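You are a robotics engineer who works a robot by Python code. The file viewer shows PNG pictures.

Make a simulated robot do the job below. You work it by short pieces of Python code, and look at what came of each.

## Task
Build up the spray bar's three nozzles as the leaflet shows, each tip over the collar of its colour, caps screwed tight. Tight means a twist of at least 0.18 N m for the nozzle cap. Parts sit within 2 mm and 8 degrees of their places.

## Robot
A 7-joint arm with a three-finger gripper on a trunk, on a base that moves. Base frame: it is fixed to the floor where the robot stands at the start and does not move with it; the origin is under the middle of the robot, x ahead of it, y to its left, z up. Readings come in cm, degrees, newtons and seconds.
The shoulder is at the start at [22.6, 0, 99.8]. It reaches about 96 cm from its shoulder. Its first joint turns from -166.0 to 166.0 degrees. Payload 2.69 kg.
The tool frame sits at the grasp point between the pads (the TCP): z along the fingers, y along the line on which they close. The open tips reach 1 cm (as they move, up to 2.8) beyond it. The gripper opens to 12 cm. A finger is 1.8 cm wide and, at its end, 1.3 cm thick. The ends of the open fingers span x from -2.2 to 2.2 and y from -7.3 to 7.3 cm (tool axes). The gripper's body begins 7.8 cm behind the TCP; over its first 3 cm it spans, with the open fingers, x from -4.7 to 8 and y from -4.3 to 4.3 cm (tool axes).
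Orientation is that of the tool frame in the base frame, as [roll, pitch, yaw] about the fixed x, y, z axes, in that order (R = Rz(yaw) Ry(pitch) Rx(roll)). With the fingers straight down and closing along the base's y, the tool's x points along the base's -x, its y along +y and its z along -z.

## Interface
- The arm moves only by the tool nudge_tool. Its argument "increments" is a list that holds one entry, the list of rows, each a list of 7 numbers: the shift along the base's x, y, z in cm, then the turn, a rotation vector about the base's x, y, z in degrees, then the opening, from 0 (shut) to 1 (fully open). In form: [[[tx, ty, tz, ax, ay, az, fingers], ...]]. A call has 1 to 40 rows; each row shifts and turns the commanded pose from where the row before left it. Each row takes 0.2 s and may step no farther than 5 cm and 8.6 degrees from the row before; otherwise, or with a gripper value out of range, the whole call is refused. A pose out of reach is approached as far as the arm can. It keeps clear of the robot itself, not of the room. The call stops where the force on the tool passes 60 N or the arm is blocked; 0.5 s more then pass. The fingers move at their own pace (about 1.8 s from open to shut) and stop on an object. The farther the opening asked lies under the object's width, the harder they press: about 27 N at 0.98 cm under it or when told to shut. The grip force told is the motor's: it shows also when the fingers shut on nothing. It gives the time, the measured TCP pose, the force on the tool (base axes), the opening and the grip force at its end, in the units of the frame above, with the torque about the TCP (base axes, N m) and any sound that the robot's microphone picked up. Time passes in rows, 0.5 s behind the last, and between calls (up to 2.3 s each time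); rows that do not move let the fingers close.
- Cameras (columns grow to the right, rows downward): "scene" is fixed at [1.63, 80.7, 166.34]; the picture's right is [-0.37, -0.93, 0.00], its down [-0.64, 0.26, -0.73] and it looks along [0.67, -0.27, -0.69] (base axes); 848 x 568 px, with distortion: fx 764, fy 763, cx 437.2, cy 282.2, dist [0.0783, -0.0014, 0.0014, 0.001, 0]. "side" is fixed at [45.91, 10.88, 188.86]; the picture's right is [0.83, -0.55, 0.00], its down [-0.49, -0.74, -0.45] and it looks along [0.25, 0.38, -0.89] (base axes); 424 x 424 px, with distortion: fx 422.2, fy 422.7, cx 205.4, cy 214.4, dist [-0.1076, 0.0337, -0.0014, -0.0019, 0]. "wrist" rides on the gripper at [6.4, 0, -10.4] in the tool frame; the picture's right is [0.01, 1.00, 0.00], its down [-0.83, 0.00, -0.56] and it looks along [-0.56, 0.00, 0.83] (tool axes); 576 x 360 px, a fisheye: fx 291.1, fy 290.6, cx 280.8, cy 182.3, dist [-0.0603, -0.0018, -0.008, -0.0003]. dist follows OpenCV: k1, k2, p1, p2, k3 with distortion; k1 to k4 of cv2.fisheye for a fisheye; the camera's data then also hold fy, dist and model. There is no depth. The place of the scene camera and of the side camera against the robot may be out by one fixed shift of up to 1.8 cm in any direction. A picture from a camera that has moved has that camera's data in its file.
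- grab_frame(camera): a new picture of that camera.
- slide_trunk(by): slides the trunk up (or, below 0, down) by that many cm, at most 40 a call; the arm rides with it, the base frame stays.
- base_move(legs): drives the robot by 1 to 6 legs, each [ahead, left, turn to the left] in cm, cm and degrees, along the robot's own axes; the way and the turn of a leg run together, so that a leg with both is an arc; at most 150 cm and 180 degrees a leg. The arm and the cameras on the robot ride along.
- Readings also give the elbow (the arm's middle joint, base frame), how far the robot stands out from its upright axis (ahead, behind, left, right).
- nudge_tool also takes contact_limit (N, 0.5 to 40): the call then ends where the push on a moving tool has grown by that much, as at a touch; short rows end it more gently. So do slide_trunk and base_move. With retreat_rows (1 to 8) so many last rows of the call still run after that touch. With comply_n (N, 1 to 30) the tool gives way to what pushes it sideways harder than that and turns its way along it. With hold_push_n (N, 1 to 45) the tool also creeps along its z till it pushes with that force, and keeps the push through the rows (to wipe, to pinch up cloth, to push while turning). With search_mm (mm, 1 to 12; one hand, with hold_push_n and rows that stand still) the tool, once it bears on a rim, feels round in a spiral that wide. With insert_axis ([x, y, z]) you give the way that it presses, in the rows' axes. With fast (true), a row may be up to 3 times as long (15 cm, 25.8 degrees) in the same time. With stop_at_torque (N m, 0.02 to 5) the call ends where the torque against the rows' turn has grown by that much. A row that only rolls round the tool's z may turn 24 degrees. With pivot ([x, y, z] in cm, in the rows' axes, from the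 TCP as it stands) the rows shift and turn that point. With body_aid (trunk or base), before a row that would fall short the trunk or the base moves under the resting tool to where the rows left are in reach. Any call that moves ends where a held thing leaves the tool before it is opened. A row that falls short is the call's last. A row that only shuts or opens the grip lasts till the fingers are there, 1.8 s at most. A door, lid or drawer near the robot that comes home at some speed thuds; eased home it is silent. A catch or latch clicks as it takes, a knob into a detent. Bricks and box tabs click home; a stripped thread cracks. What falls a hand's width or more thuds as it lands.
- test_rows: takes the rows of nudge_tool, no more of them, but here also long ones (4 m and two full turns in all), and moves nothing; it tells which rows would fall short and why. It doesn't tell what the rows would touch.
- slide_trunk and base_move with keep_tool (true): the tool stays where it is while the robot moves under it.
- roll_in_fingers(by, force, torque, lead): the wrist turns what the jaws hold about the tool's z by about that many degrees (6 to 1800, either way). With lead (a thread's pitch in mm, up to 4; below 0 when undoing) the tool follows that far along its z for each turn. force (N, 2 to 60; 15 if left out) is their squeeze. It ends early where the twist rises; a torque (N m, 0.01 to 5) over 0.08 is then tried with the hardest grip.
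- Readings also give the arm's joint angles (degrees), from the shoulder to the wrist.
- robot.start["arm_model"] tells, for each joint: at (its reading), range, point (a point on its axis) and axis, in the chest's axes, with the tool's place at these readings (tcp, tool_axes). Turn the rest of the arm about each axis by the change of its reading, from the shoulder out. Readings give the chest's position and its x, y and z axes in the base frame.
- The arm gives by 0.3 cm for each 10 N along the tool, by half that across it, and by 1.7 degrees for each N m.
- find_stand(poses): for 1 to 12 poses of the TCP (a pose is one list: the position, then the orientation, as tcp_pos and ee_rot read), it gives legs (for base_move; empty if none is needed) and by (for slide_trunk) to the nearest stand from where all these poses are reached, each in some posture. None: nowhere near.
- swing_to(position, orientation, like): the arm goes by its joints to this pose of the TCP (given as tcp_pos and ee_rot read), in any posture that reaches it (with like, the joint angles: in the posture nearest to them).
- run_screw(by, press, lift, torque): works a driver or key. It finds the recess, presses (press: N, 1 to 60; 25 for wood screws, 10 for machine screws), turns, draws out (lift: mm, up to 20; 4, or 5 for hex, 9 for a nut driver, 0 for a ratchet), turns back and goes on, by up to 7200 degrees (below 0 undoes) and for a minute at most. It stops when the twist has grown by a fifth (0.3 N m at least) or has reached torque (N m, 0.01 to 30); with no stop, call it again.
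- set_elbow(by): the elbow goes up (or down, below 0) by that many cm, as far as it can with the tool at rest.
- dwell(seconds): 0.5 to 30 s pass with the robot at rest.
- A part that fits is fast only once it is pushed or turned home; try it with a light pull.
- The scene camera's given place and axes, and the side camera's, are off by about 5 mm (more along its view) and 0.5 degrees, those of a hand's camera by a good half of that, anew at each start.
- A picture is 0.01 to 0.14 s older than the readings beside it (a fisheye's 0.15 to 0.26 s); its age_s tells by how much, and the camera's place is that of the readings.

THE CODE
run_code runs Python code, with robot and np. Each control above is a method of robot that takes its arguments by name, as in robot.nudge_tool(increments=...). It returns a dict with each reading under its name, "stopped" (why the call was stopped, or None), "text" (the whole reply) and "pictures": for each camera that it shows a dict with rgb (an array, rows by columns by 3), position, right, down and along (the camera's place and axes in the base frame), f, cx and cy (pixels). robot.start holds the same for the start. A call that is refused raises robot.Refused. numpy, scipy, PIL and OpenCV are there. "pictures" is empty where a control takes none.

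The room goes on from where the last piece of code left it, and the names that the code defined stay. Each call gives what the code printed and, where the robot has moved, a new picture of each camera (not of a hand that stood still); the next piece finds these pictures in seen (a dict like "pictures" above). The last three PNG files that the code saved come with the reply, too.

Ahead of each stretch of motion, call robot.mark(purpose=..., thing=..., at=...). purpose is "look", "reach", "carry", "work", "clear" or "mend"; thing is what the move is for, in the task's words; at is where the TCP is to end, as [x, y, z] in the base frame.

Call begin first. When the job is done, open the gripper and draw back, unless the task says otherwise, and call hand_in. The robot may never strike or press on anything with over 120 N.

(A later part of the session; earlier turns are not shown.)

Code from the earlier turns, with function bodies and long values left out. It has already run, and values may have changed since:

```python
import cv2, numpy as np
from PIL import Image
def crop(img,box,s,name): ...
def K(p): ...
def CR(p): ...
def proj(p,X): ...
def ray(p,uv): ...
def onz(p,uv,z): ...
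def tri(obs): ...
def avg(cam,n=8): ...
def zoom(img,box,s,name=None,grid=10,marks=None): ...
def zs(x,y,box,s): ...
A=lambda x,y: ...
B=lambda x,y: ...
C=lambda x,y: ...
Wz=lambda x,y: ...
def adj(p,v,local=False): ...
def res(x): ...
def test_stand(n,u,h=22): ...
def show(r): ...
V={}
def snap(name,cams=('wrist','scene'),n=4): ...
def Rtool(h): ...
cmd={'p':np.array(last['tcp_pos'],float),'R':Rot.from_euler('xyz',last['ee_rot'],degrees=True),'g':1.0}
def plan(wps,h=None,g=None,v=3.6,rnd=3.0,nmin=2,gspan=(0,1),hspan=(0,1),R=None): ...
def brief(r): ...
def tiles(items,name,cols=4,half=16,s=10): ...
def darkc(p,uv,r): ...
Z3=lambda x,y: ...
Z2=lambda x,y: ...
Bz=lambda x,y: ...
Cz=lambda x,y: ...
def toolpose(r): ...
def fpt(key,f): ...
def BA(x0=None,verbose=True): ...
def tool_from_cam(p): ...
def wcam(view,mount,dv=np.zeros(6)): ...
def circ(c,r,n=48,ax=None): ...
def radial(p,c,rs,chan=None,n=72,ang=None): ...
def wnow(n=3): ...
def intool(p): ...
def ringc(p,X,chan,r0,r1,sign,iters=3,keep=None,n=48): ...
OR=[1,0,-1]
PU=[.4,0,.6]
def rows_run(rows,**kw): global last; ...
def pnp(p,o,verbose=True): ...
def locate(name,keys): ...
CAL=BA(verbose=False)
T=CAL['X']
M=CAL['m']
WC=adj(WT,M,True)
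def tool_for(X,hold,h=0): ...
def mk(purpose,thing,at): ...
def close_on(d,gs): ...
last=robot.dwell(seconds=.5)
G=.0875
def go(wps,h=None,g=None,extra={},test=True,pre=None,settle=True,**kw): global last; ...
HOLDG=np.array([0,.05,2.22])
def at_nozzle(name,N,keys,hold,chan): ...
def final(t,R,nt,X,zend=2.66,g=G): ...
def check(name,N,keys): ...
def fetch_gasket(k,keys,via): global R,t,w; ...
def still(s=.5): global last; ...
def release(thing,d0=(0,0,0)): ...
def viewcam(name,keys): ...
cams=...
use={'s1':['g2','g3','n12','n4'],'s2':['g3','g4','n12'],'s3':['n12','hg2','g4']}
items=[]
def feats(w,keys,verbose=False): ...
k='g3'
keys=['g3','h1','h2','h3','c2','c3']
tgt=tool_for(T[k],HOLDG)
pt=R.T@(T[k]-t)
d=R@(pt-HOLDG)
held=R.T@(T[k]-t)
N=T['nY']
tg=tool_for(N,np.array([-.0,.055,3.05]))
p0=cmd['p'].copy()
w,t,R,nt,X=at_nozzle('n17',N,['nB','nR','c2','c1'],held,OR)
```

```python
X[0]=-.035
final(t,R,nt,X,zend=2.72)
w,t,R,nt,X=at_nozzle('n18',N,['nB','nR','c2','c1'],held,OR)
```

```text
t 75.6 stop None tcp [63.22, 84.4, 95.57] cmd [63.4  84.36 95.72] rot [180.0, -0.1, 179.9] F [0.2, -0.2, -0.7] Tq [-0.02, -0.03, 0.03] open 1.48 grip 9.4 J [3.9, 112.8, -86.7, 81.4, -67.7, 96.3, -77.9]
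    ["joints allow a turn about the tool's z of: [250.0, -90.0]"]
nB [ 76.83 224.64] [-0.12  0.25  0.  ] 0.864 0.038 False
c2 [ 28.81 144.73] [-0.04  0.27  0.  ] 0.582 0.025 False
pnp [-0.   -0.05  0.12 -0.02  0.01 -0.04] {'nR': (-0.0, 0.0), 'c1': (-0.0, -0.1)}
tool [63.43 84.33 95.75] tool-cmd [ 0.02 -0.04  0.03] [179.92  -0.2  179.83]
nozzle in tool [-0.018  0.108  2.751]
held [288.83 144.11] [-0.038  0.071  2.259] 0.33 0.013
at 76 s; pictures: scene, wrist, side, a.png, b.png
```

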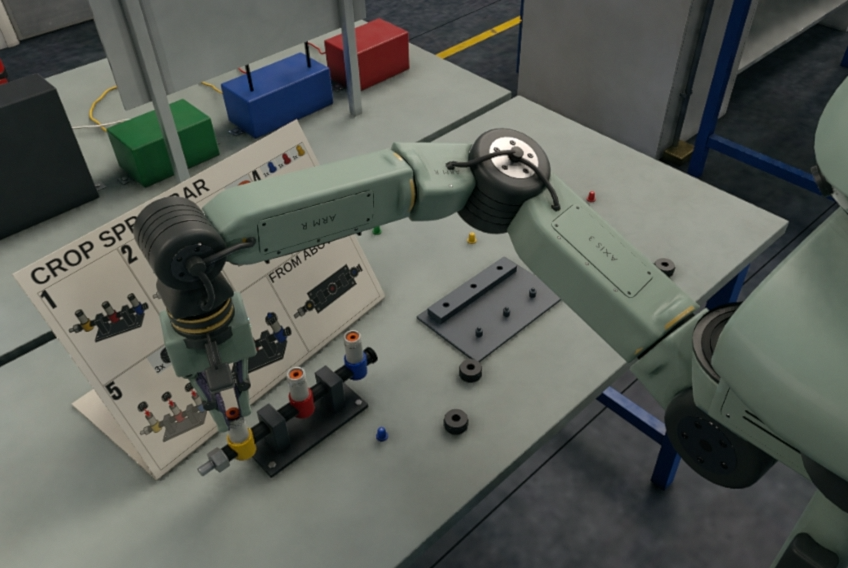

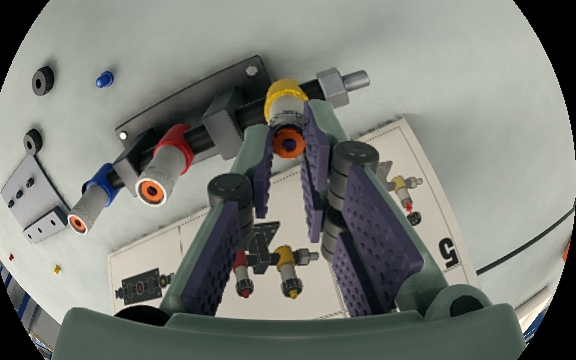

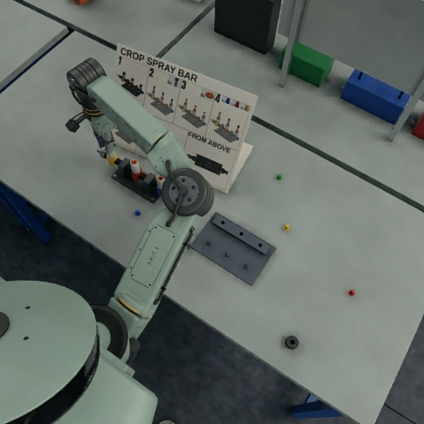

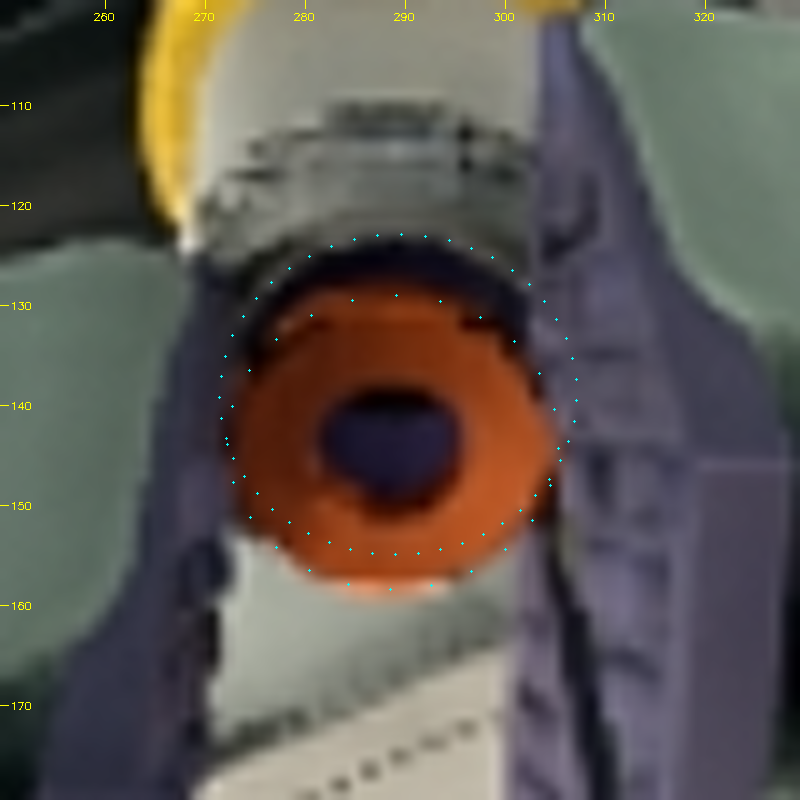

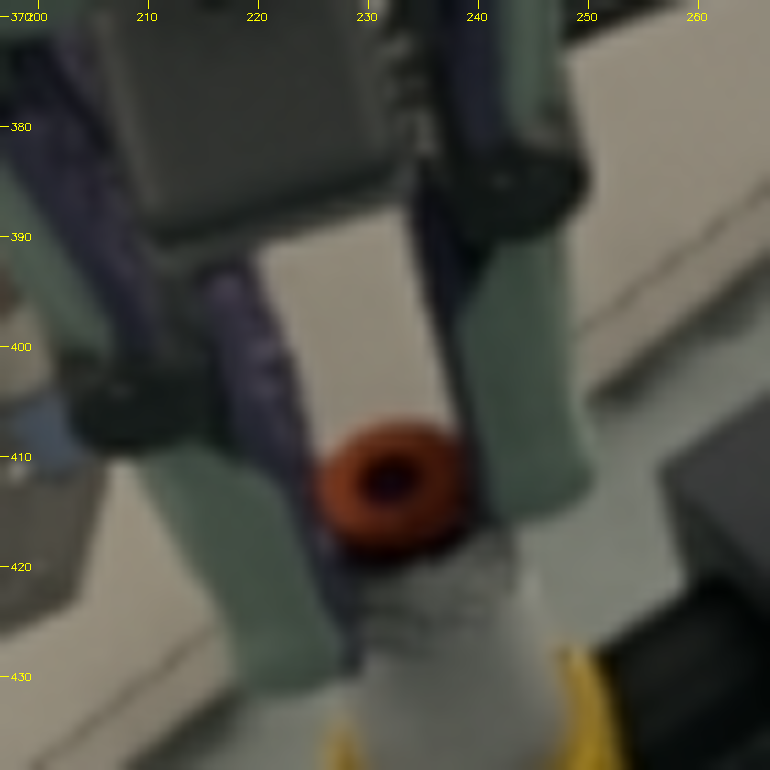

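```python
cmd['p']=t.copy()
release('gasket',(0,.06,-.04))
w,t,R=check('n19',N,['nB','nR','nY','c2','c1'])
uv,X,r,e=ringc(w,N-[0,0,.2],OR,.1,.6,1); print(X-N,r,e)
u,v=proj(V['g3']['wrist'],T['tY'])[0].astype(int)
a=zoom(V['g3']['wrist']['rgb'],(u-25,v-25,u+25,v+25),12)
u,v=proj(V['gg3']['wrist'],T['tY'])[0].astype(int)
b=zoom(V['gg3']['wrist']['rgb'],(u-25,v-25,u+25,v+25),12)
Image.fromarray(np.hstack([a,b])).save('c.png')
```

```text
t 77.9 stop None tcp [63.29, 84.54, 98.01] cmd [63.43 84.39 98.28] rot [180.0, -0.2, 180.0] F [-0.3, 0.3, -0.5] Tq [-0.03, -0.02, 0.01] open 2.94 grip 0.0 J [3.1, 114.4, -85.5, 78.7, -66.5, 98.6, -78.9]
    ["joints allow a turn about the tool's z of: [250.0, -90.0]"]
nB [ 88.04 206.9 ] [-0.04 -0.01  0.  ] 0.87 0.033 False
pnp [ 0.09  0.   -0.02  0.07 -0.01 -0.03] {'nR': (-0.0, 0.0), 'nY': (-0.0, 0.0), 'c2': (-0.0, -0.1), 'c1': (0.1, 0.0)}
tool [63.38 84.46 98.14] tool-cmd [-0.04  0.07 -0.14] [179.87  -0.24 179.9 ]
[-0.05756988  0.04200581 -0.2       ] 0.343845161727198 0.005832781590137209
at 78 s; pictures: scene, wrist, side, a.png, b.png, c.png
```

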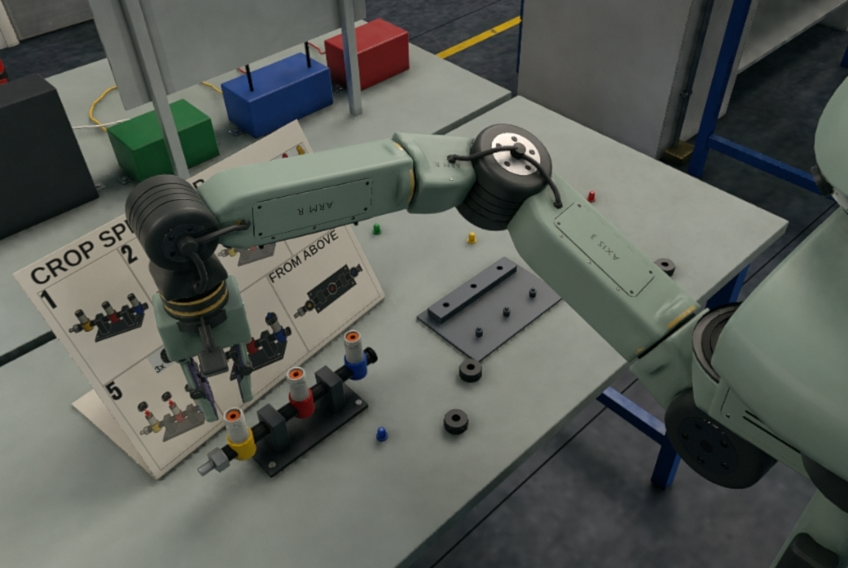

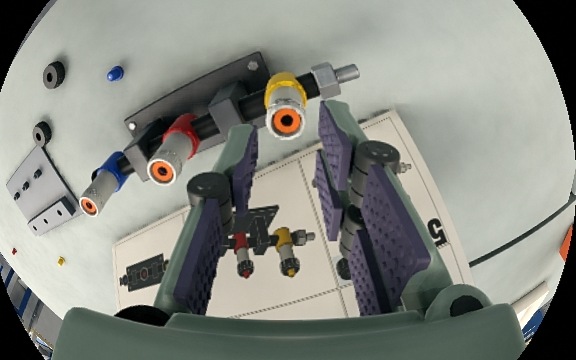

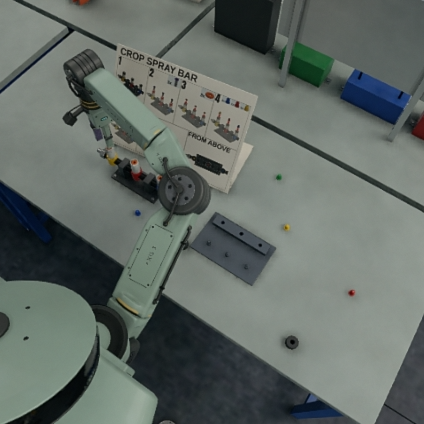

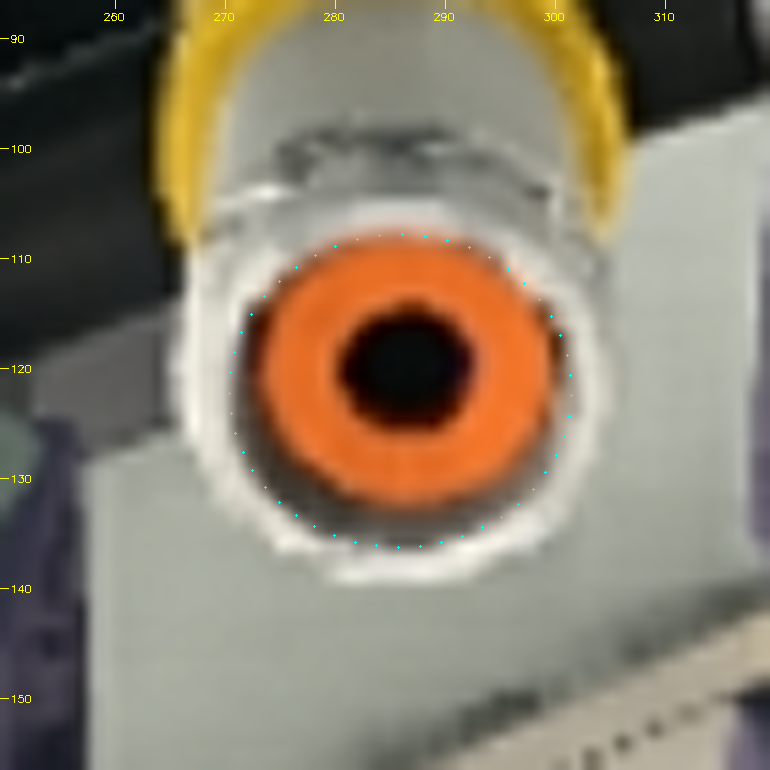

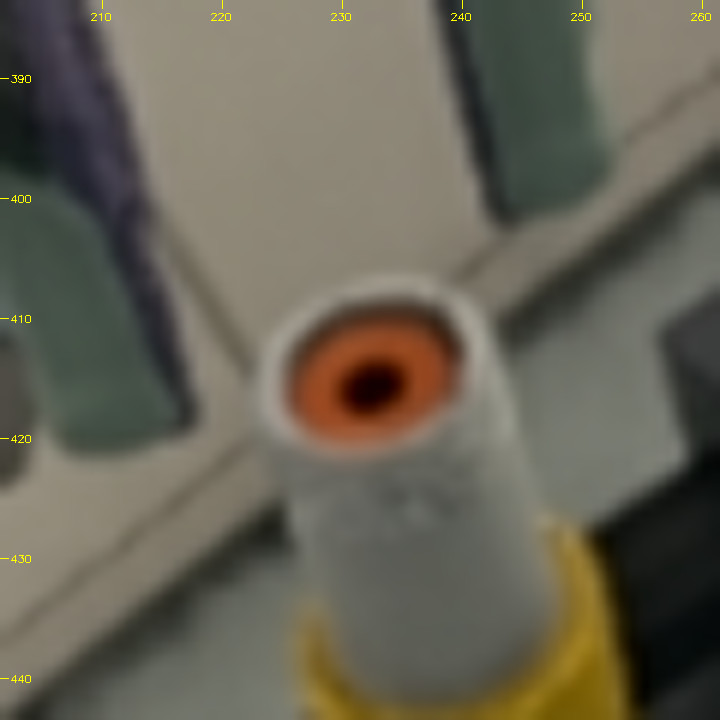

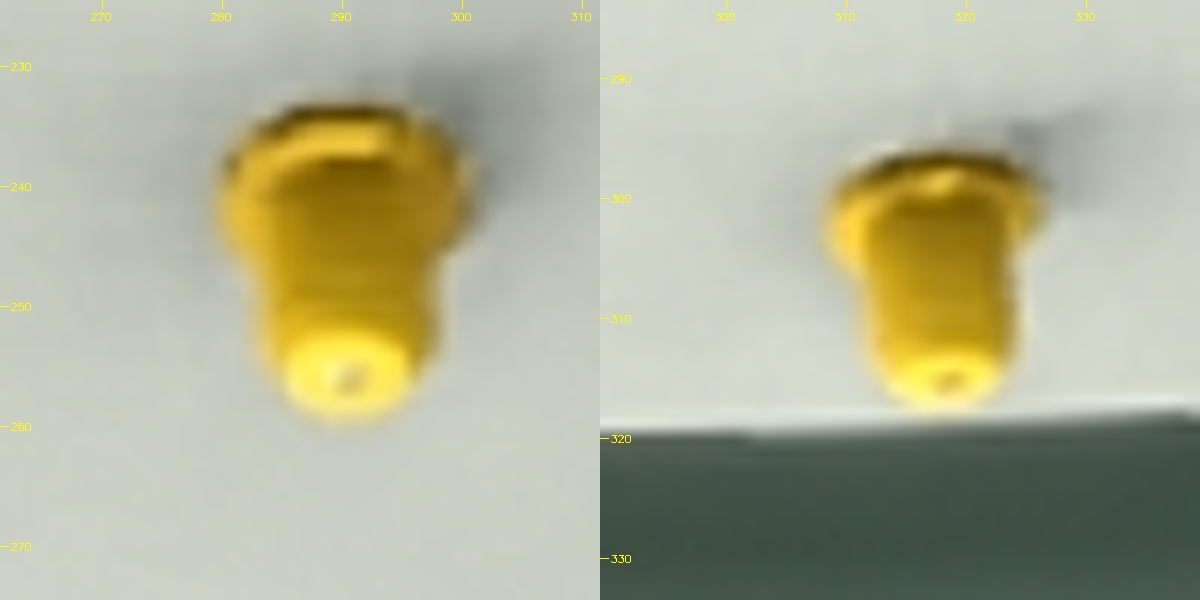

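```python
from scipy.optimize import minimize
from scipy.ndimage import gaussian_filter
def sil(p,prof,c,box,ss=6,Rm=np.eye(3)):
    x0,y0,x1,y1=box; m=np.zeros(((y1-y0)*ss,(x1-x0)*ss),np.uint8)
    rings=[proj(p,circ([0,0,z],r,32)@Rm.T+c) for r,z in prof]
    for (a,b),(pa,pb) in zip(zip(rings[:-1],rings[1:]),zip(prof[:-1],prof[1:])):
        if abs(pa[1]-pb[1])<1e-6: continue
        pts=((np.r_[a,b]-[x0,y0]+.5)*ss-.5)*16
        cv2.fillConvexPoly(m,cv2.convexHull(pts.round().astype(np.int32)),255,cv2.LINE_8,4)
    m=cv2.erode(m,np.ones((2,2),np.uint8)) if False else m
    return cv2.resize(m.astype(np.float32)/255,(x1-x0,y1-y0),interpolation=cv2.INTER_AREA)
def chroma(img,col):
    f=img.astype(float)+8; R_,G_,B_=f[...,0],f[...,1],f[...,2]
    v={'Y':(R_+G_)/2-B_,'R':R_-G_,'B':B_-R_}[col]
    return v
def tipprof(q): rf,tf,rb,h1,rt,h2=q; return [(rf,0),(rf,tf),(rb,tf),(rb,h1),(rt,h2)]
def tipdata(p,X,col,half):
    u,v=proj(p,X)[0].round().astype(int); box=(max(u-half,0),max(v-half,0),u+half,v+half)
    ch=chroma(p['rgb'][box[1]:box[3],box[0]:box[2]],col); bg=np.median(np.r_[ch[0],ch[-1],ch[:,0],ch[:,-1]]); fg=np.percentile(ch[ch>(bg+ch.max())/2],35)
    return p,box,np.clip((ch-bg)/(fg-bg),0,1)
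cams['gg3']=viewcam('gg3',['g3','h1','h3'])[0]; cams['n19']=viewcam('n19',['nR','nY','c2','c1'])[0]; cams['n16']=viewcam('n16',['nB','nY','c2','c1'])[0]
cams['w1']=wcam('w1',M,CAL['dv']['w1'])[0]; cams['w2']=wcam('w2',M,CAL['dv']['w2'])[0]; cams['g1']=wcam('g1',M,CAL['dv']['g1'])[0]
cams['S']=CAL['S']; cams['D']=CAL['D']; cams['n13']=viewcam('n14',['nB','nY','c2','c1'])[0]
sets={'Y':['S','D','g3','w1','n12'],'R':['S','D','g3','gg3','w2','g2'],'B':['S','D','w1','n16','n19','n13']}
DAT={c:[tipdata(cams[v],T['t'+c],c,18) for v in vs] for c,vs in sets.items()}
def rs_(x):
    out=[]
    for i,c in enumerate('YRB'):
        for p,box,a in DAT[c]:
            out.append((gaussian_filter(sil(p,tipprof(x[7:]),np.r_[x[2*i:2*i+2],x[6]],box,8),.8)-a).ravel())
    return np.concatenate(out+[[(x[8]-.2)/.03,(x[11]-.42)/.03,(x[12]-x[10]-.25)/.05]])
x0=np.r_[T['tY'][:2],T['tR'][:2],T['tB'][:2],82.2,.79,.2,.52,1.5,.42,1.8]
def lsq(f,x0,step=.02,it=8):
    x=np.array(x0,float)
    for i in range(it):
        r=f(x); J=np.array([(f(x+step*e)-f(x-step*e))/(2*step) for e in np.eye(len(x))]).T
        x=x-np.linalg.solve(J.T@J+1e-3*np.eye(len(x)),J.T@r)
    return x,f(x)
x,r=lsq(rs_,x0); print(x.round(3),(r**2).sum()); print(x0.round(2))
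ZTAB=x[6]; TQ=x[7:]; TIP={c:np.r_[x[2*i:2*i+2],x[6]] for i,c in enumerate('YRB')}
ims=[]
for c in 'YRB':
    row=[]
    for p,box,a in DAT[c]:
        row.append(zoom(p['rgb'],box,7,grid=0,marks=np.concatenate([proj(p,circ(TIP[c]+[0,0,z],r,20)) for r,z in [tipprof(TQ)[j] for j in(0,4)]])))
    row=[cv2.resize(r,(252,252)) for r in row]
    while len(row)<6: row.append(np.zeros_like(row[0]))
    ims.append(np.hstack(row))
Image.fromarray(np.vstack(ims)).save('a.png')
```

```text
[93.694 40.251 96.096 15.813 61.343 67.3   82.242  0.799  0.202  0.574
  1.335  0.423  1.584] 21.24371586969037
[93.62 40.3  96.12 15.81 61.3  67.29 82.2   0.79  0.2   0.52  1.5   0.42
  1.8 ]
at 78 s; pictures: a.png
```

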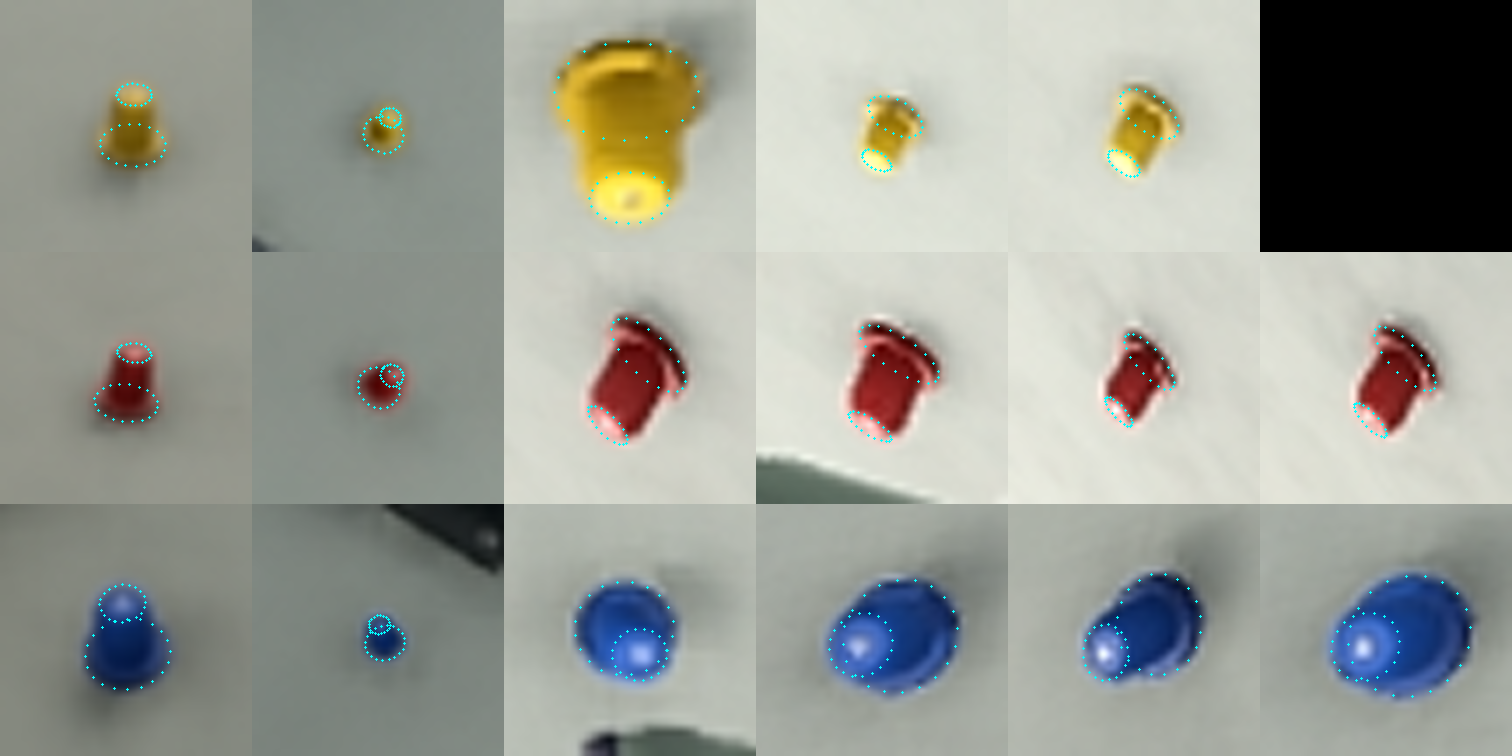

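```python
cmd['p']=t.copy()
ZTAB=82.2
for c in TIP: TIP[c][2]=ZTAB
TQ=np.array([.8,.2,.565,1.38,.42,1.63])
HOLDT=np.array([0,.09,3.15])
def fit_tip(p,X,col,half=24,free=(0,1)):
    _,box,a=tipdata(p,X+[0,0,.6*np.sign(1)],col,half)
    def f(x):
        c=X.copy(); c[list(free)]=x
        return (gaussian_filter(sil(p,tipprof(TQ),c,box,8),.8)-a).ravel()
    x,r=lsq(f,X[list(free)],it=10); c=X.copy(); c[list(free)]=x
    return c,(r**2).sum()
def tipmarks(p,c,sgn=1): return np.concatenate([proj(p,circ(c+[0,0,sgn*z],r,24)) for r,z in [tipprof(TQ)[j] for j in(1,4)]])
tgt=tool_for(TIP['B'],HOLDT); mk('reach','blue tip',tgt)
go([tgt+[0,1.5,12],tgt+[0,0,6],tgt],h=0,g=.22,v=3.0); still()
snap('gtB',('wrist','scene'))
w,t,R,o=locate('gtB',['c1','c2','h1','h2','h3'])
c,e=fit_tip(w,TIP['B'],'B'); pt=R.T@(c-t); print(c,e,'in tool',pt)
zoom(w['rgb'],(230,90,350,210),7,'a.png',marks=tipmarks(w,c))
zoom(V['gtB']['scene']['rgb'],(340,380,430,460),9,'b.png')
```

```text
t 80.7 stop None tcp [61.17, 67.16, 85.26] cmd [61.34 67.21 85.35] rot [180.0, -0.1, 180.0] F [0.2, 0.3, -0.6] Tq [-0.03, -0.02, -0.01] open 2.73 grip 0.1 J [31.8, 103.3, -82.8, 121.9, -74.9, 88.9, -66.6]
    ["joints allow a turn about the tool's z of: [240.0, -100.0]"]
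t 81.2 stop None tcp [61.17, 67.16, 85.26] cmd [61.34 67.21 85.35] rot [180.0, -0.1, 180.0] F [-0.6, -1.2, 0.7] Tq [0.0, -0.01, 0.03] open 2.73 grip 0.0 J [31.8, 103.3, -82.8, 121.9, -74.9, 88.9, -66.6]
    ['mean force: [0.23, 0.19, 0.21]']
pnp [ 0.08 -0.1   0.    0.    0.01 -0.04] {'c1': (0.0, 0.1), 'c2': (-0.1, -0.1)}
tool [61.26 67.13 85.17] tool-cmd [-0.08 -0.08 -0.18] [ 1.7996e+02 -1.1000e-01  1.7997e+02]
[61.33578336 67.28918743 82.2       ] 75.42874550832843 in tool [-0.08104797  0.1557789   2.96634875]
at 81 s; pictures: scene, wrist, side, a.png, b.png
```

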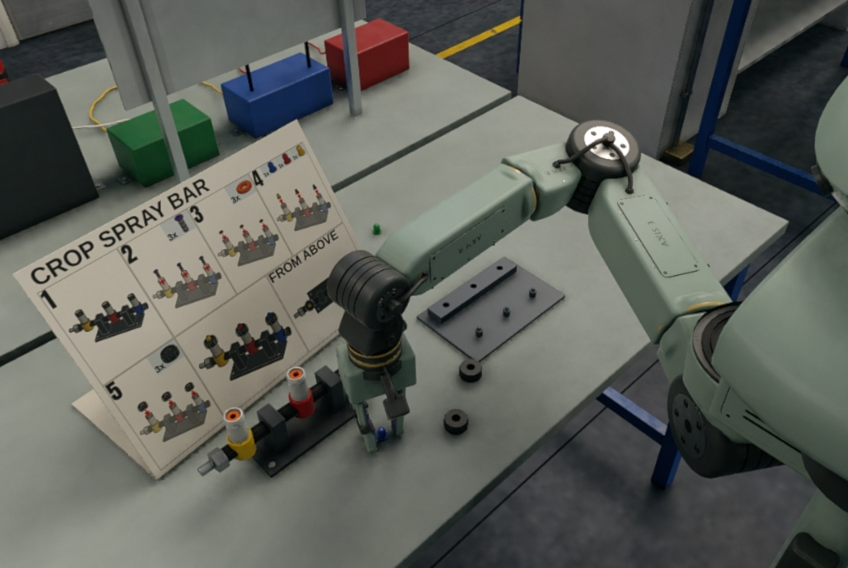

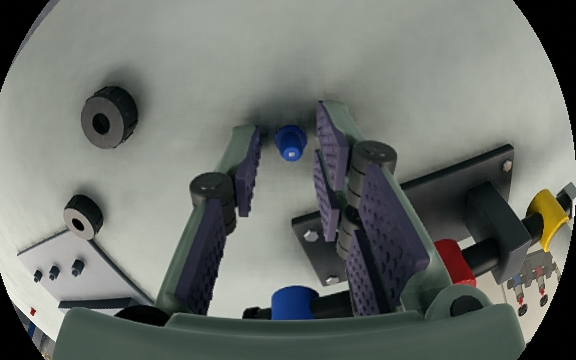

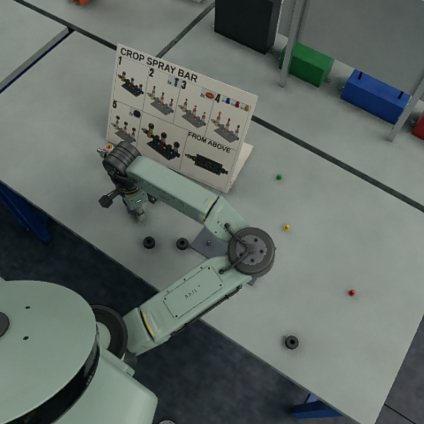

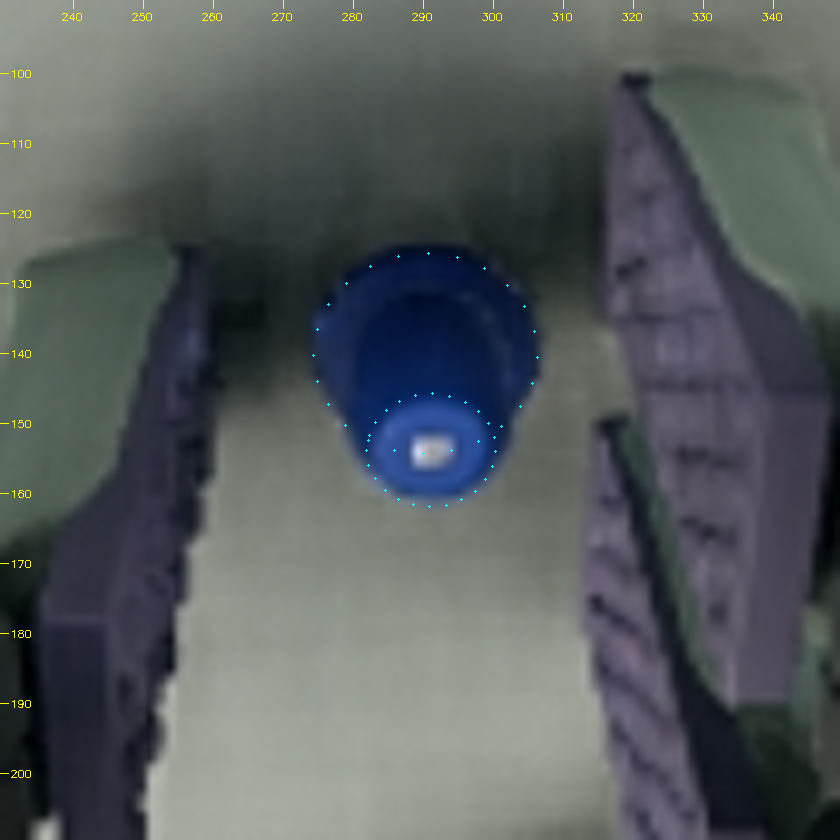

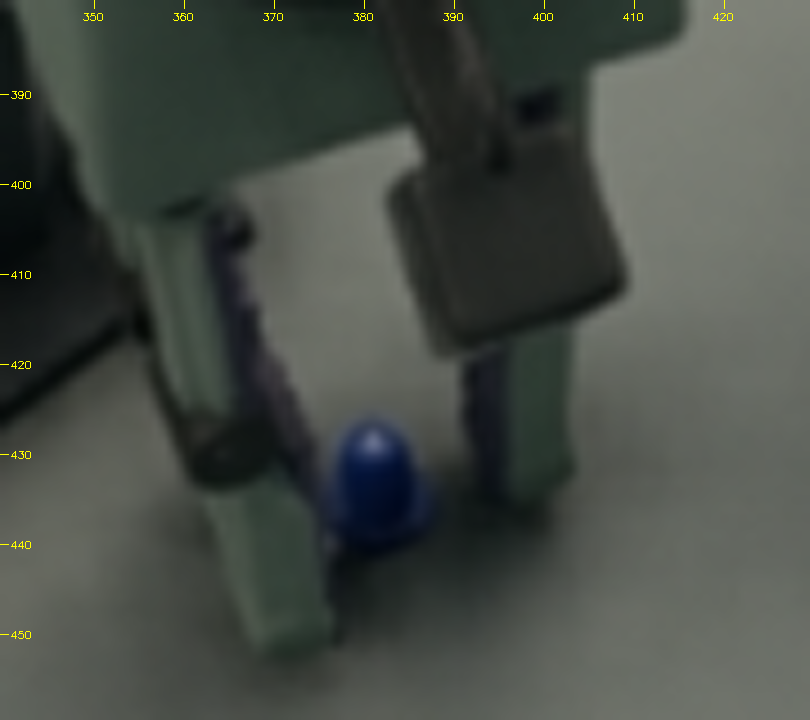

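```python
GT=.04
d=R@(pt-HOLDT); cmd['p']=t.copy()
close_on(d,[.17,.125,.09,.065,GT])
snap('htB',('wrist',))
w,t,R,o=locate('htB',['c1','c2'])
zt=(R.T@(TIP['B']-t))[2]; print('base z in tool',zt)
wt=intool(V['htB']['wrist'])
def tipheld(wt,z,col):
    uv,X,r,e=ringc(wt,[0,.09,z-1.63],None,.02,.3,-1,iters=4); return uv,X,r,e
uv,X,r,e=tipheld(wt,zt,'B'); print(uv,X,r,e)
zoom(w['rgb'],(250,100,330,180),10,'a.png',marks=tipmarks(wt,np.r_[X[:2],zt],-1))
```

```text
t 82.5 stop None tcp [61.26, 67.4, 85.52] cmd [61.34 67.2  85.35] rot [180.0, -0.1, 180.0] F [-0.3, -0.9, 0.4] Tq [0.01, -0.02, -0.03] open 0.98 grip 16.5 J [31.7, 103.5, -82.5, 121.6, -74.5, 89.1, -66.7]
    ['mean force: [-0.05, 0.27, -0.13]', "joints allow a turn about the tool's z of: [240.0, -100.0]"]
pnp [ 0.08 -0.09 -0.04  0.03  0.03 -0.02] {'c1': (-0.0, 0.1), 'c2': (-0.0, -0.1)}
tool [61.31 67.23 85.48] tool-cmd [-0.04  0.04  0.13] [ 1.7996e+02 -5.0000e-02  1.7991e+02]
base z in tool 3.2801549583708978
[288.92934353 150.22268859] [-0.05185802  0.06323074  1.65015496] 0.11622458442485213 0.00800046557880958
at 83 s; pictures: scene, wrist, side, a.png
```

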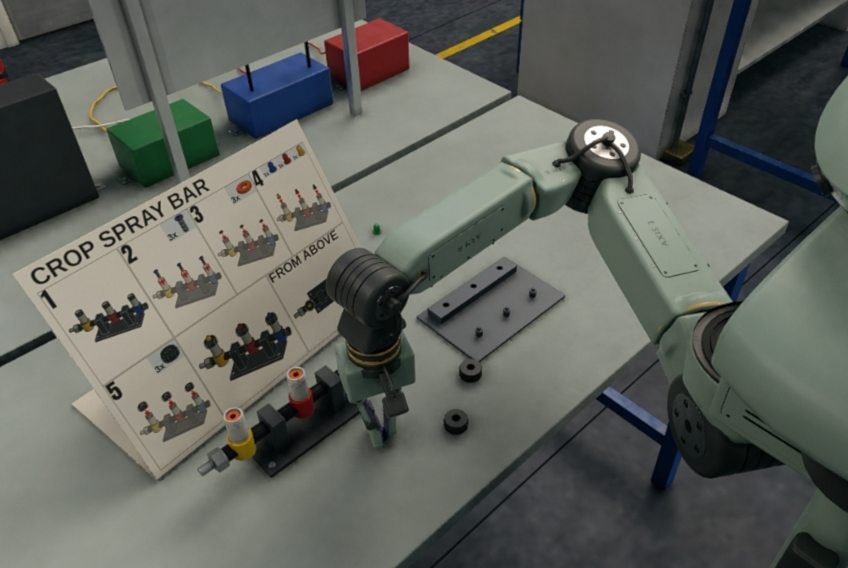

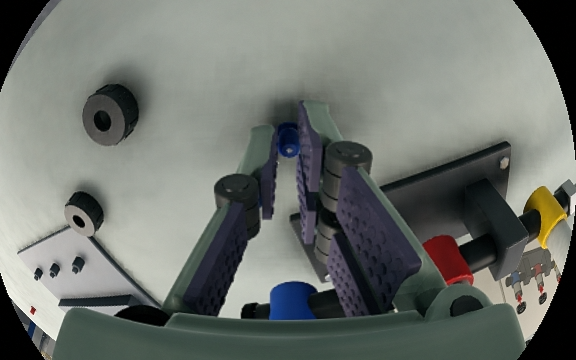

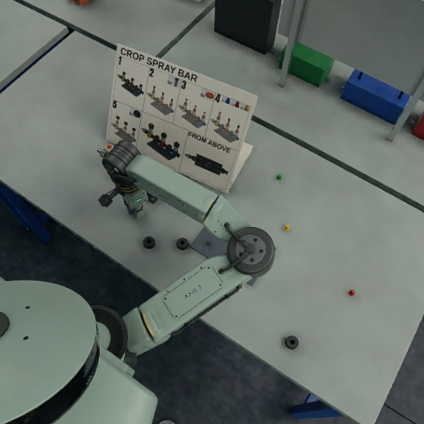

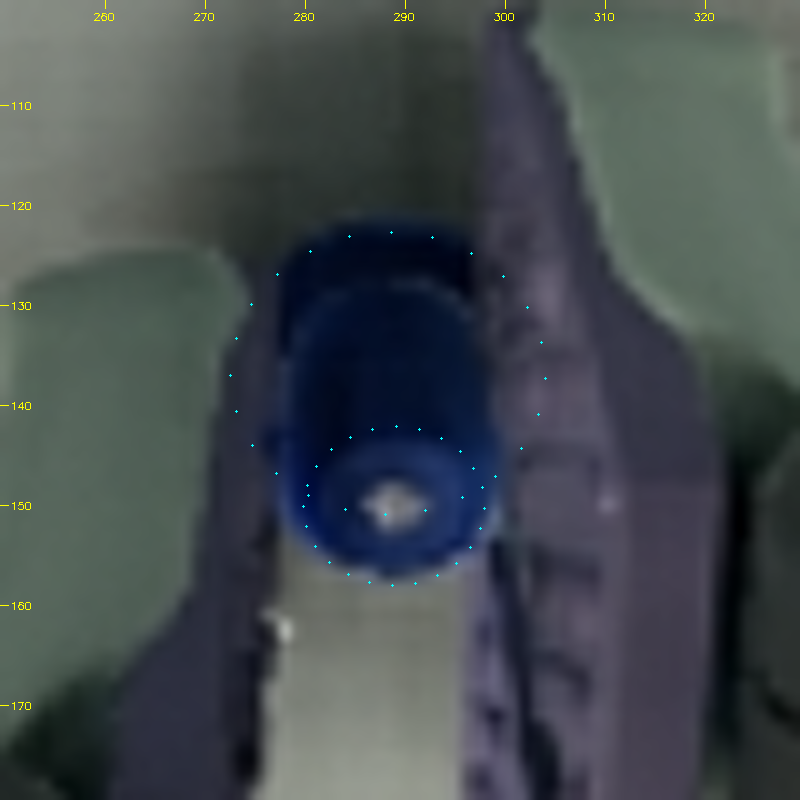

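```python
cmd['p']=t.copy(); ZH=zt
N=T['nB']; tg=tool_for(N,np.array([-.04,.06,ZH+.5])); mk('carry','blue tip onto the blue nozzle',tg-[0,0,.7])
p0=cmd['p'].copy()
go([np.r_[p0[:2],98.8],np.r_[tg[:2],98.8],tg],v=2.8,rnd=3.5,pre=[[0,0,.3,0,0,0,GT]]); still()
def tip_at(name,N,keys,ZH):
    snap(name,('wrist','scene'))
    w,t,R,o=locate(name,keys)
    nt=R.T@(N-t); print('nozzle in tool',nt.round(3))
    wt=intool(V[name]['wrist']); uv,X,r,e=tipheld(wt,ZH,'B'); print('held top',uv.round(2),X.round(3),round(r,3),round(e,3))
    zoom(w['rgb'],(250,95,330,175),11,'a.png',marks=np.r_[proj(w,circ(N,.89)),proj(wt,circ(np.r_[X[:2],ZH],.8,24))])
    u,v=proj(CAL['S'],N)[0].astype(int); zoom(V[name]['scene']['rgb'],(u-35,v-45,u+35,v+25),11,'b.png',marks=proj(CAL['S'],circ(t+R@np.r_[X[:2],ZH],.8,24)))
    return w,t,R,nt,X
w,t,R,nt,X=tip_at('n20',N,['nR','nY','h1','h2','c2','c1'],ZH)
```

```text
t 85.5 stop None tcp [70.17, 67.75, 96.82] cmd [70.15 67.69 96.78] rot [180.0, 0.0, 180.0] F [-0.2, 0.5, 0.0] Tq [-0.06, 0.01, 0.0] open 0.91 grip 15.4 J [32.3, 108.3, -73.5, 101.8, -68.3, 101.5, -83.0]
    ["joints allow a turn about the tool's z of: [260.0, -90.0]"]
t 86.0 stop None tcp [70.18, 67.74, 96.82] cmd [70.15 67.69 96.78] rot [180.0, -0.1, 180.0] F [-0.2, 0.2, 0.2] Tq [0.02, -0.02, 0.01] open 0.91 grip 15.0 J [32.3, 108.3, -73.5, 101.8, -68.3, 101.5, -83.0]
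    ['mean force: [0.06, 0.4, 0.13]']
pnp [ 0.04 -0.07  0.03 -0.02  0.04 -0.06] {'nR': (-0.0, 0.0), 'nY': (0.0, 0.0), 'h1': (0.1, -0.0), 'h2': (-0.1, -0.0), 'c2': (-0.1, -0.0)}
tool [70.34 67.65 96.92] tool-cmd [ 0.19 -0.04  0.13] [ 1.7995e+02 -6.0000e-02  1.7988e+02]
nozzle in tool [0.147 0.101 3.915]
held top [289.04 150.18] [-0.05   0.068  1.65 ] 0.118 0.005
at 86 s; pictures: scene, wrist, side, a.png, b.png
```

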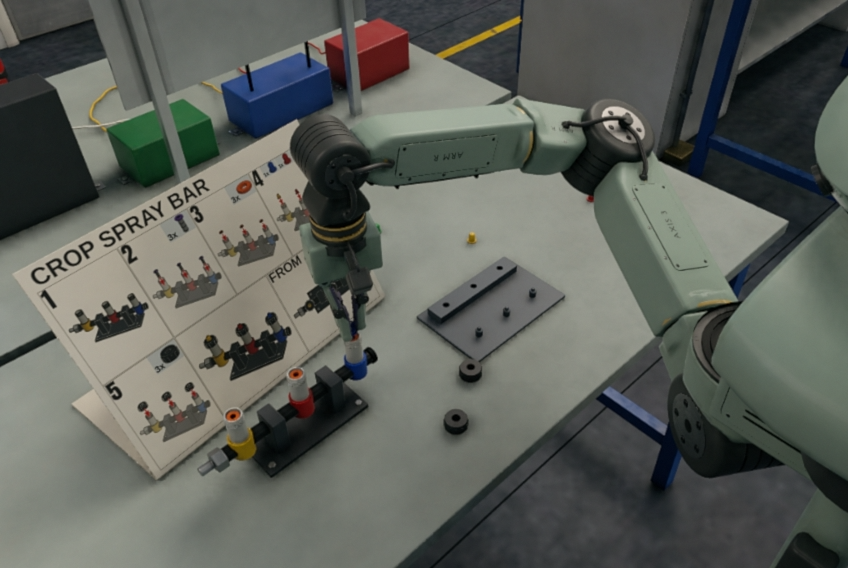

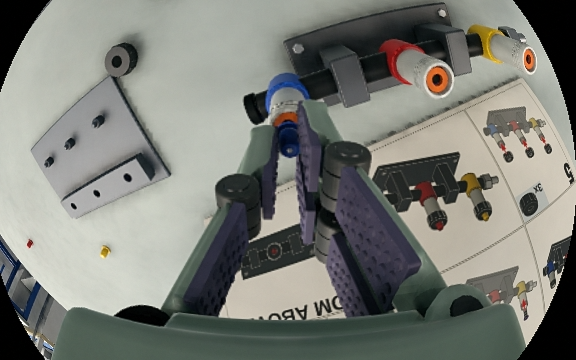

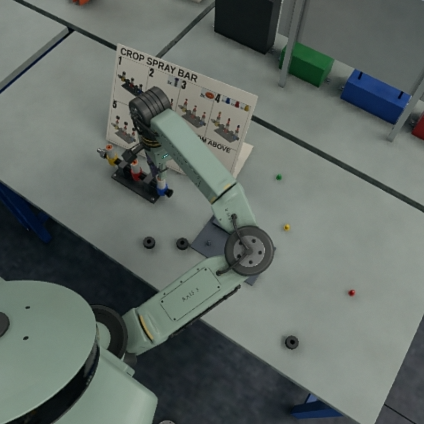

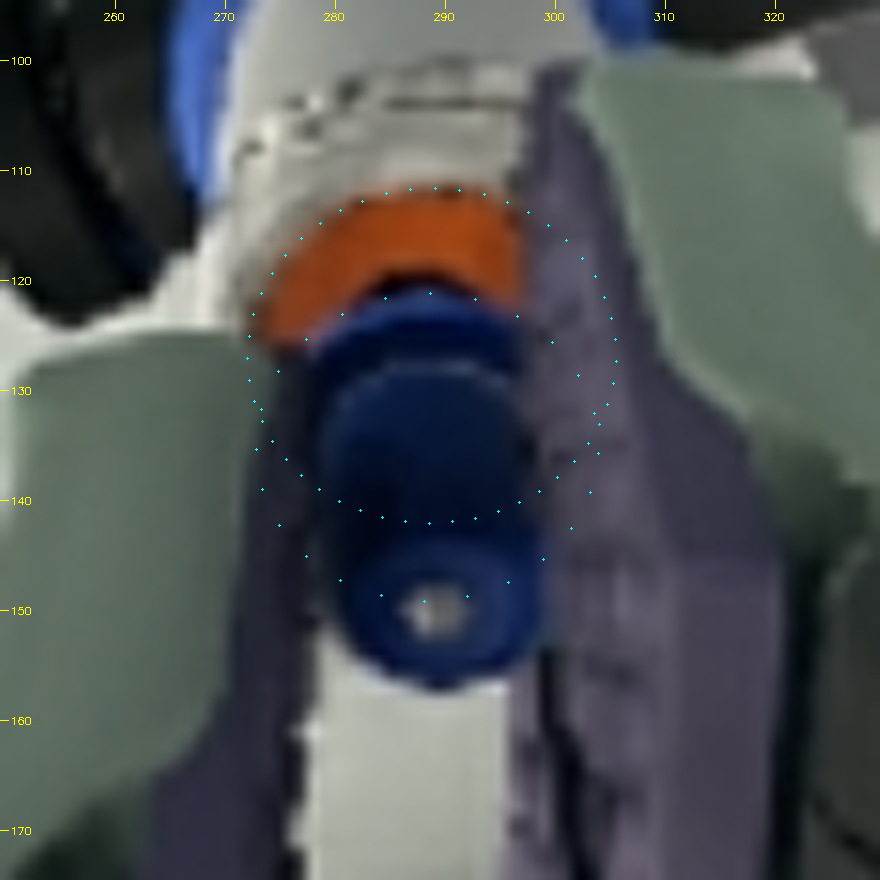

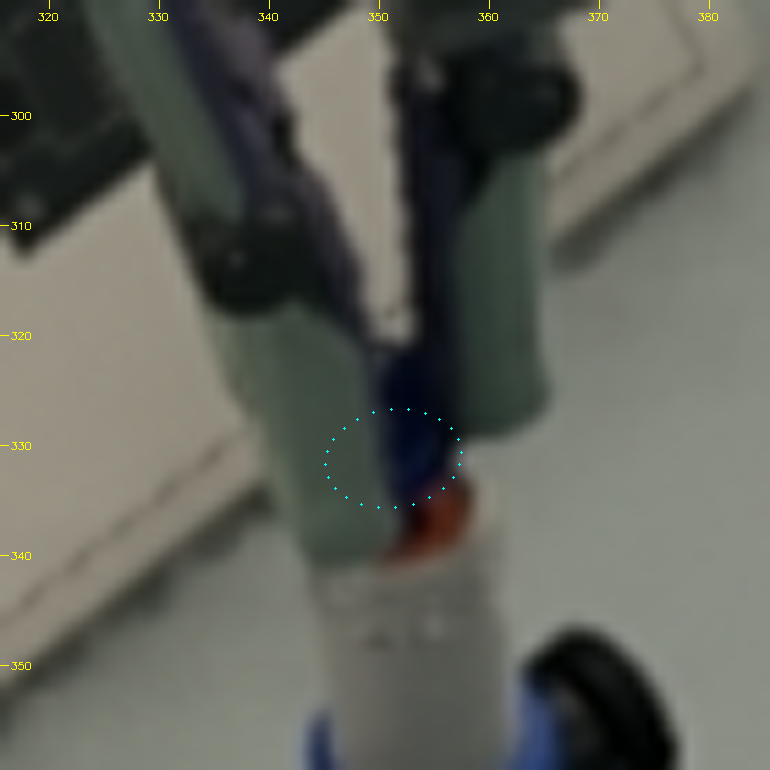

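```python
def seat(t,R,nt,B,ZH,g):
    cmd['p']=t.copy(); d=R@np.array([nt[0]-B[0],nt[1]-B[1],0]); h=nt[2]-ZH
    rows_run([[d[0],d[1],-h*.3,0,0,0,g],[0,0,-h*.4,0,0,0,g],[0,0,-h*.3,0,0,0,g]]+[[0,0,-.12,0,0,0,g]]*5,contact_limit=3)
seat(t,R,nt,(-.025,.055),ZH,GT)
w,t,R,nt,X=tip_at('n21',N,['nR','nY','h1','h2','c2','c1'],ZH)
print('base below rim by',ZH-nt[2])
```

```text
t 87.7 stop stopped in row 6: the force on the tool changed by as much as was asked; the commanded pose now lies on the row's line, as far along as the tool got tcp [69.9, 67.66, 96.08] cmd [69.9  67.66 96.08] rot [180.0, 0.0, 180.0] F [1.0, -0.3, 0.3] Tq [-0.02, 0.0, 0.01] open 0.91 grip 15.0 J [32.4, 107.8, -74.0, 102.8, -68.7, 100.8, -82.4]
    ["joints allow a turn about the tool's z of: [260.0, -90.0]", "stopped in row 6: the force on the tool changed by as much as was asked; the commanded pose now lies on the row's line, as far along as the tool got"]
pnp [-0.05 -0.08  0.05 -0.03  0.02 -0.06] {'nR': (-0.0, 0.0), 'nY': (0.0, -0.0), 'h1': (0.0, -0.0), 'h2': (-0.0, 0.0), 'c2': (-0.0, -0.1)}
tool [70.07 67.68 96.19] tool-cmd [0.17 0.02 0.11] [ 1.7998e+02 -2.0000e-02  1.7987e+02]
nozzle in tool [-0.119  0.069  3.183]
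held top [289.14 150.3 ] [-0.056  0.073  1.65 ] 0.123 0.005
base below rim by 0.0970622589395842
at 88 s; pictures: scene, wrist, side, a.png, b.png
```

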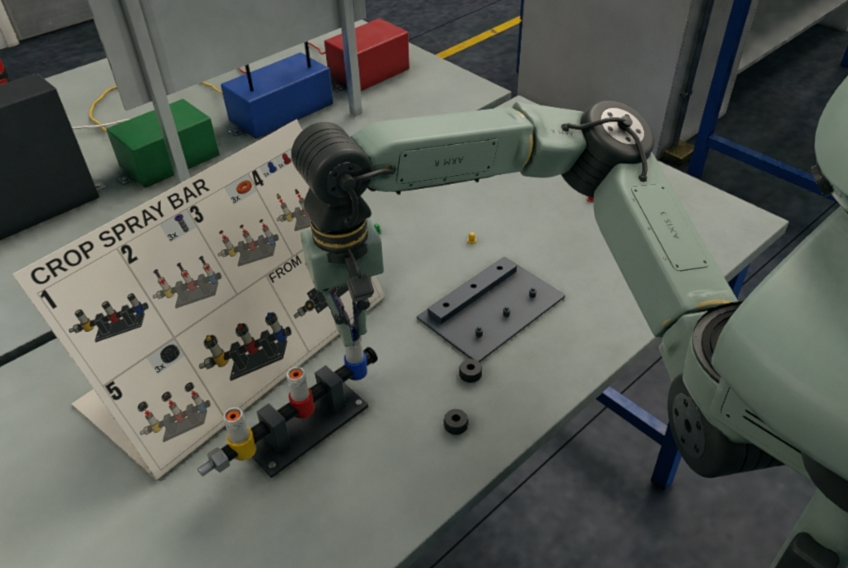

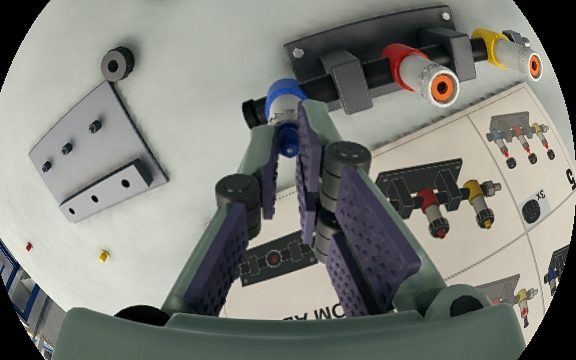

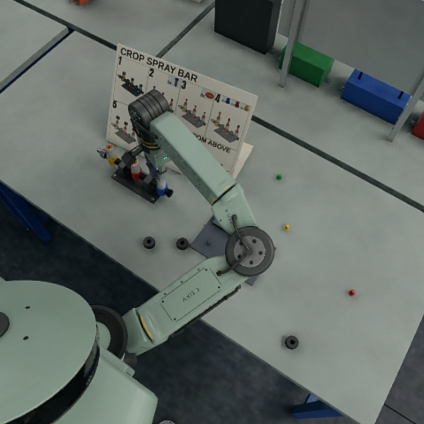

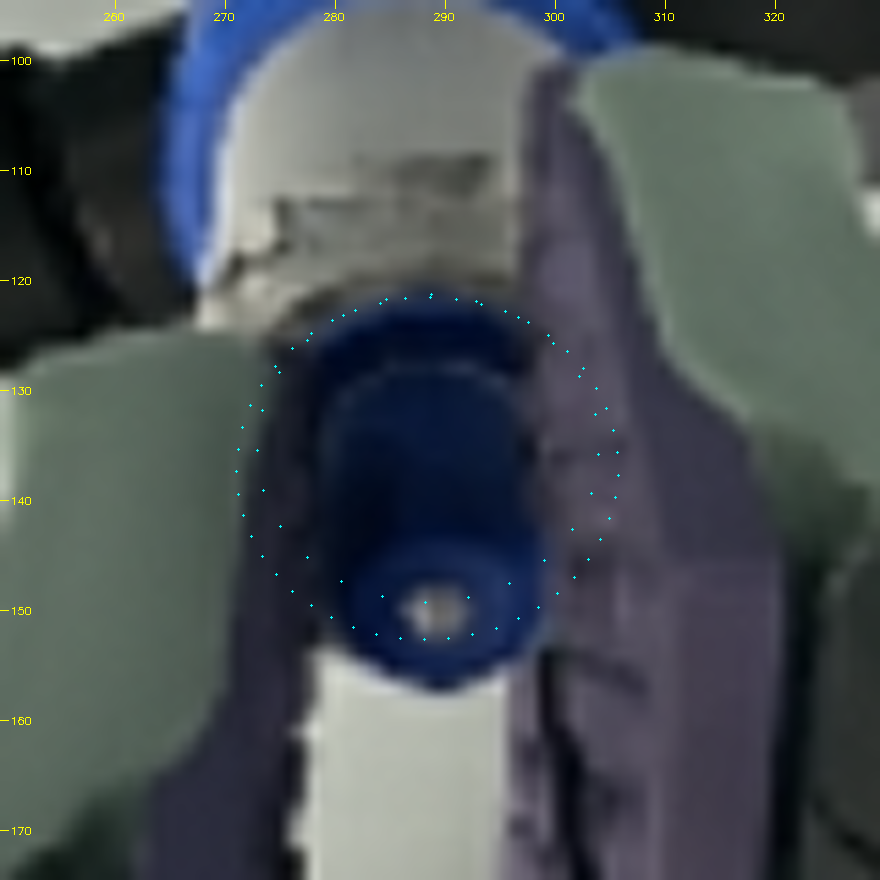

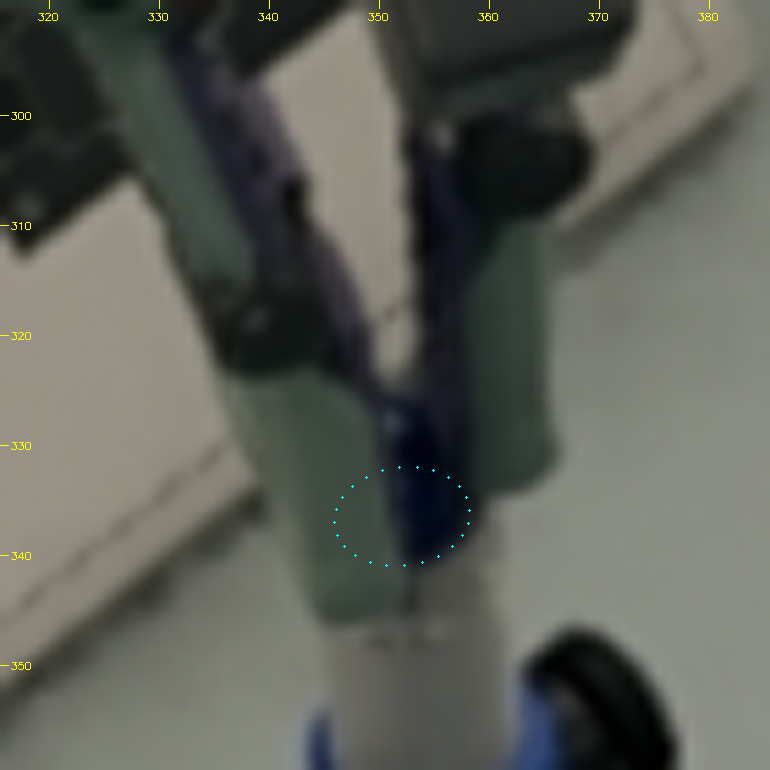

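```python
cmd['p']=t.copy()
rows_run([[.08,0,0.02,0,0,0,GT],[0,0,0,0,0,0,GT]]+[[0,0,-.1,0,0,0,GT]]*5,contact_limit=3)
w,t,R,nt,X=tip_at('n22',N,['nR','nY','h1','h2','c2','c1'],ZH)
print('base below rim by',ZH-nt[2])
```

```text
t 89.7 stop stopped in row 7: the force on the tool changed by as much as was asked; the commanded pose now lies on the row's line, as far along as the tool got tcp [69.94, 67.67, 96.02] cmd [69.94 67.67 96.02] rot [180.0, -0.1, 180.0] F [0.3, 0.9, 0.3] Tq [-0.02, 0.0, -0.02] open 0.91 grip 15.4 J [32.5, 107.7, -74.1, 102.9, -68.8, 100.8, -82.5]
    ["joints allow a turn about the tool's z of: [260.0, -90.0]", "stopped in row 7: the force on the tool changed by as much as was asked; the commanded pose now lies on the row's line, as far along as the tool got"]
pnp [-0.18  0.05  0.07 -0.02  0.02 -0.01] {'nR': (0.0, 0.0), 'nY': (-0.0, -0.0), 'h1': (0.1, 0.0), 'h2': (-0.1, -0.0), 'c2': (-0.0, -0.0)}
tool [70.15 67.63 96.05] tool-cmd [ 0.21 -0.04  0.03] [ 1.7999e+02 -5.0000e-02  1.7988e+02]
nozzle in tool [-0.041  0.115  3.048]
held top [289.21 150.21] [-0.051  0.076  1.65 ] 0.126 0.007
base below rim by 0.23212690487239085
at 90 s; pictures: scene, wrist, side, a.png, b.png
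```

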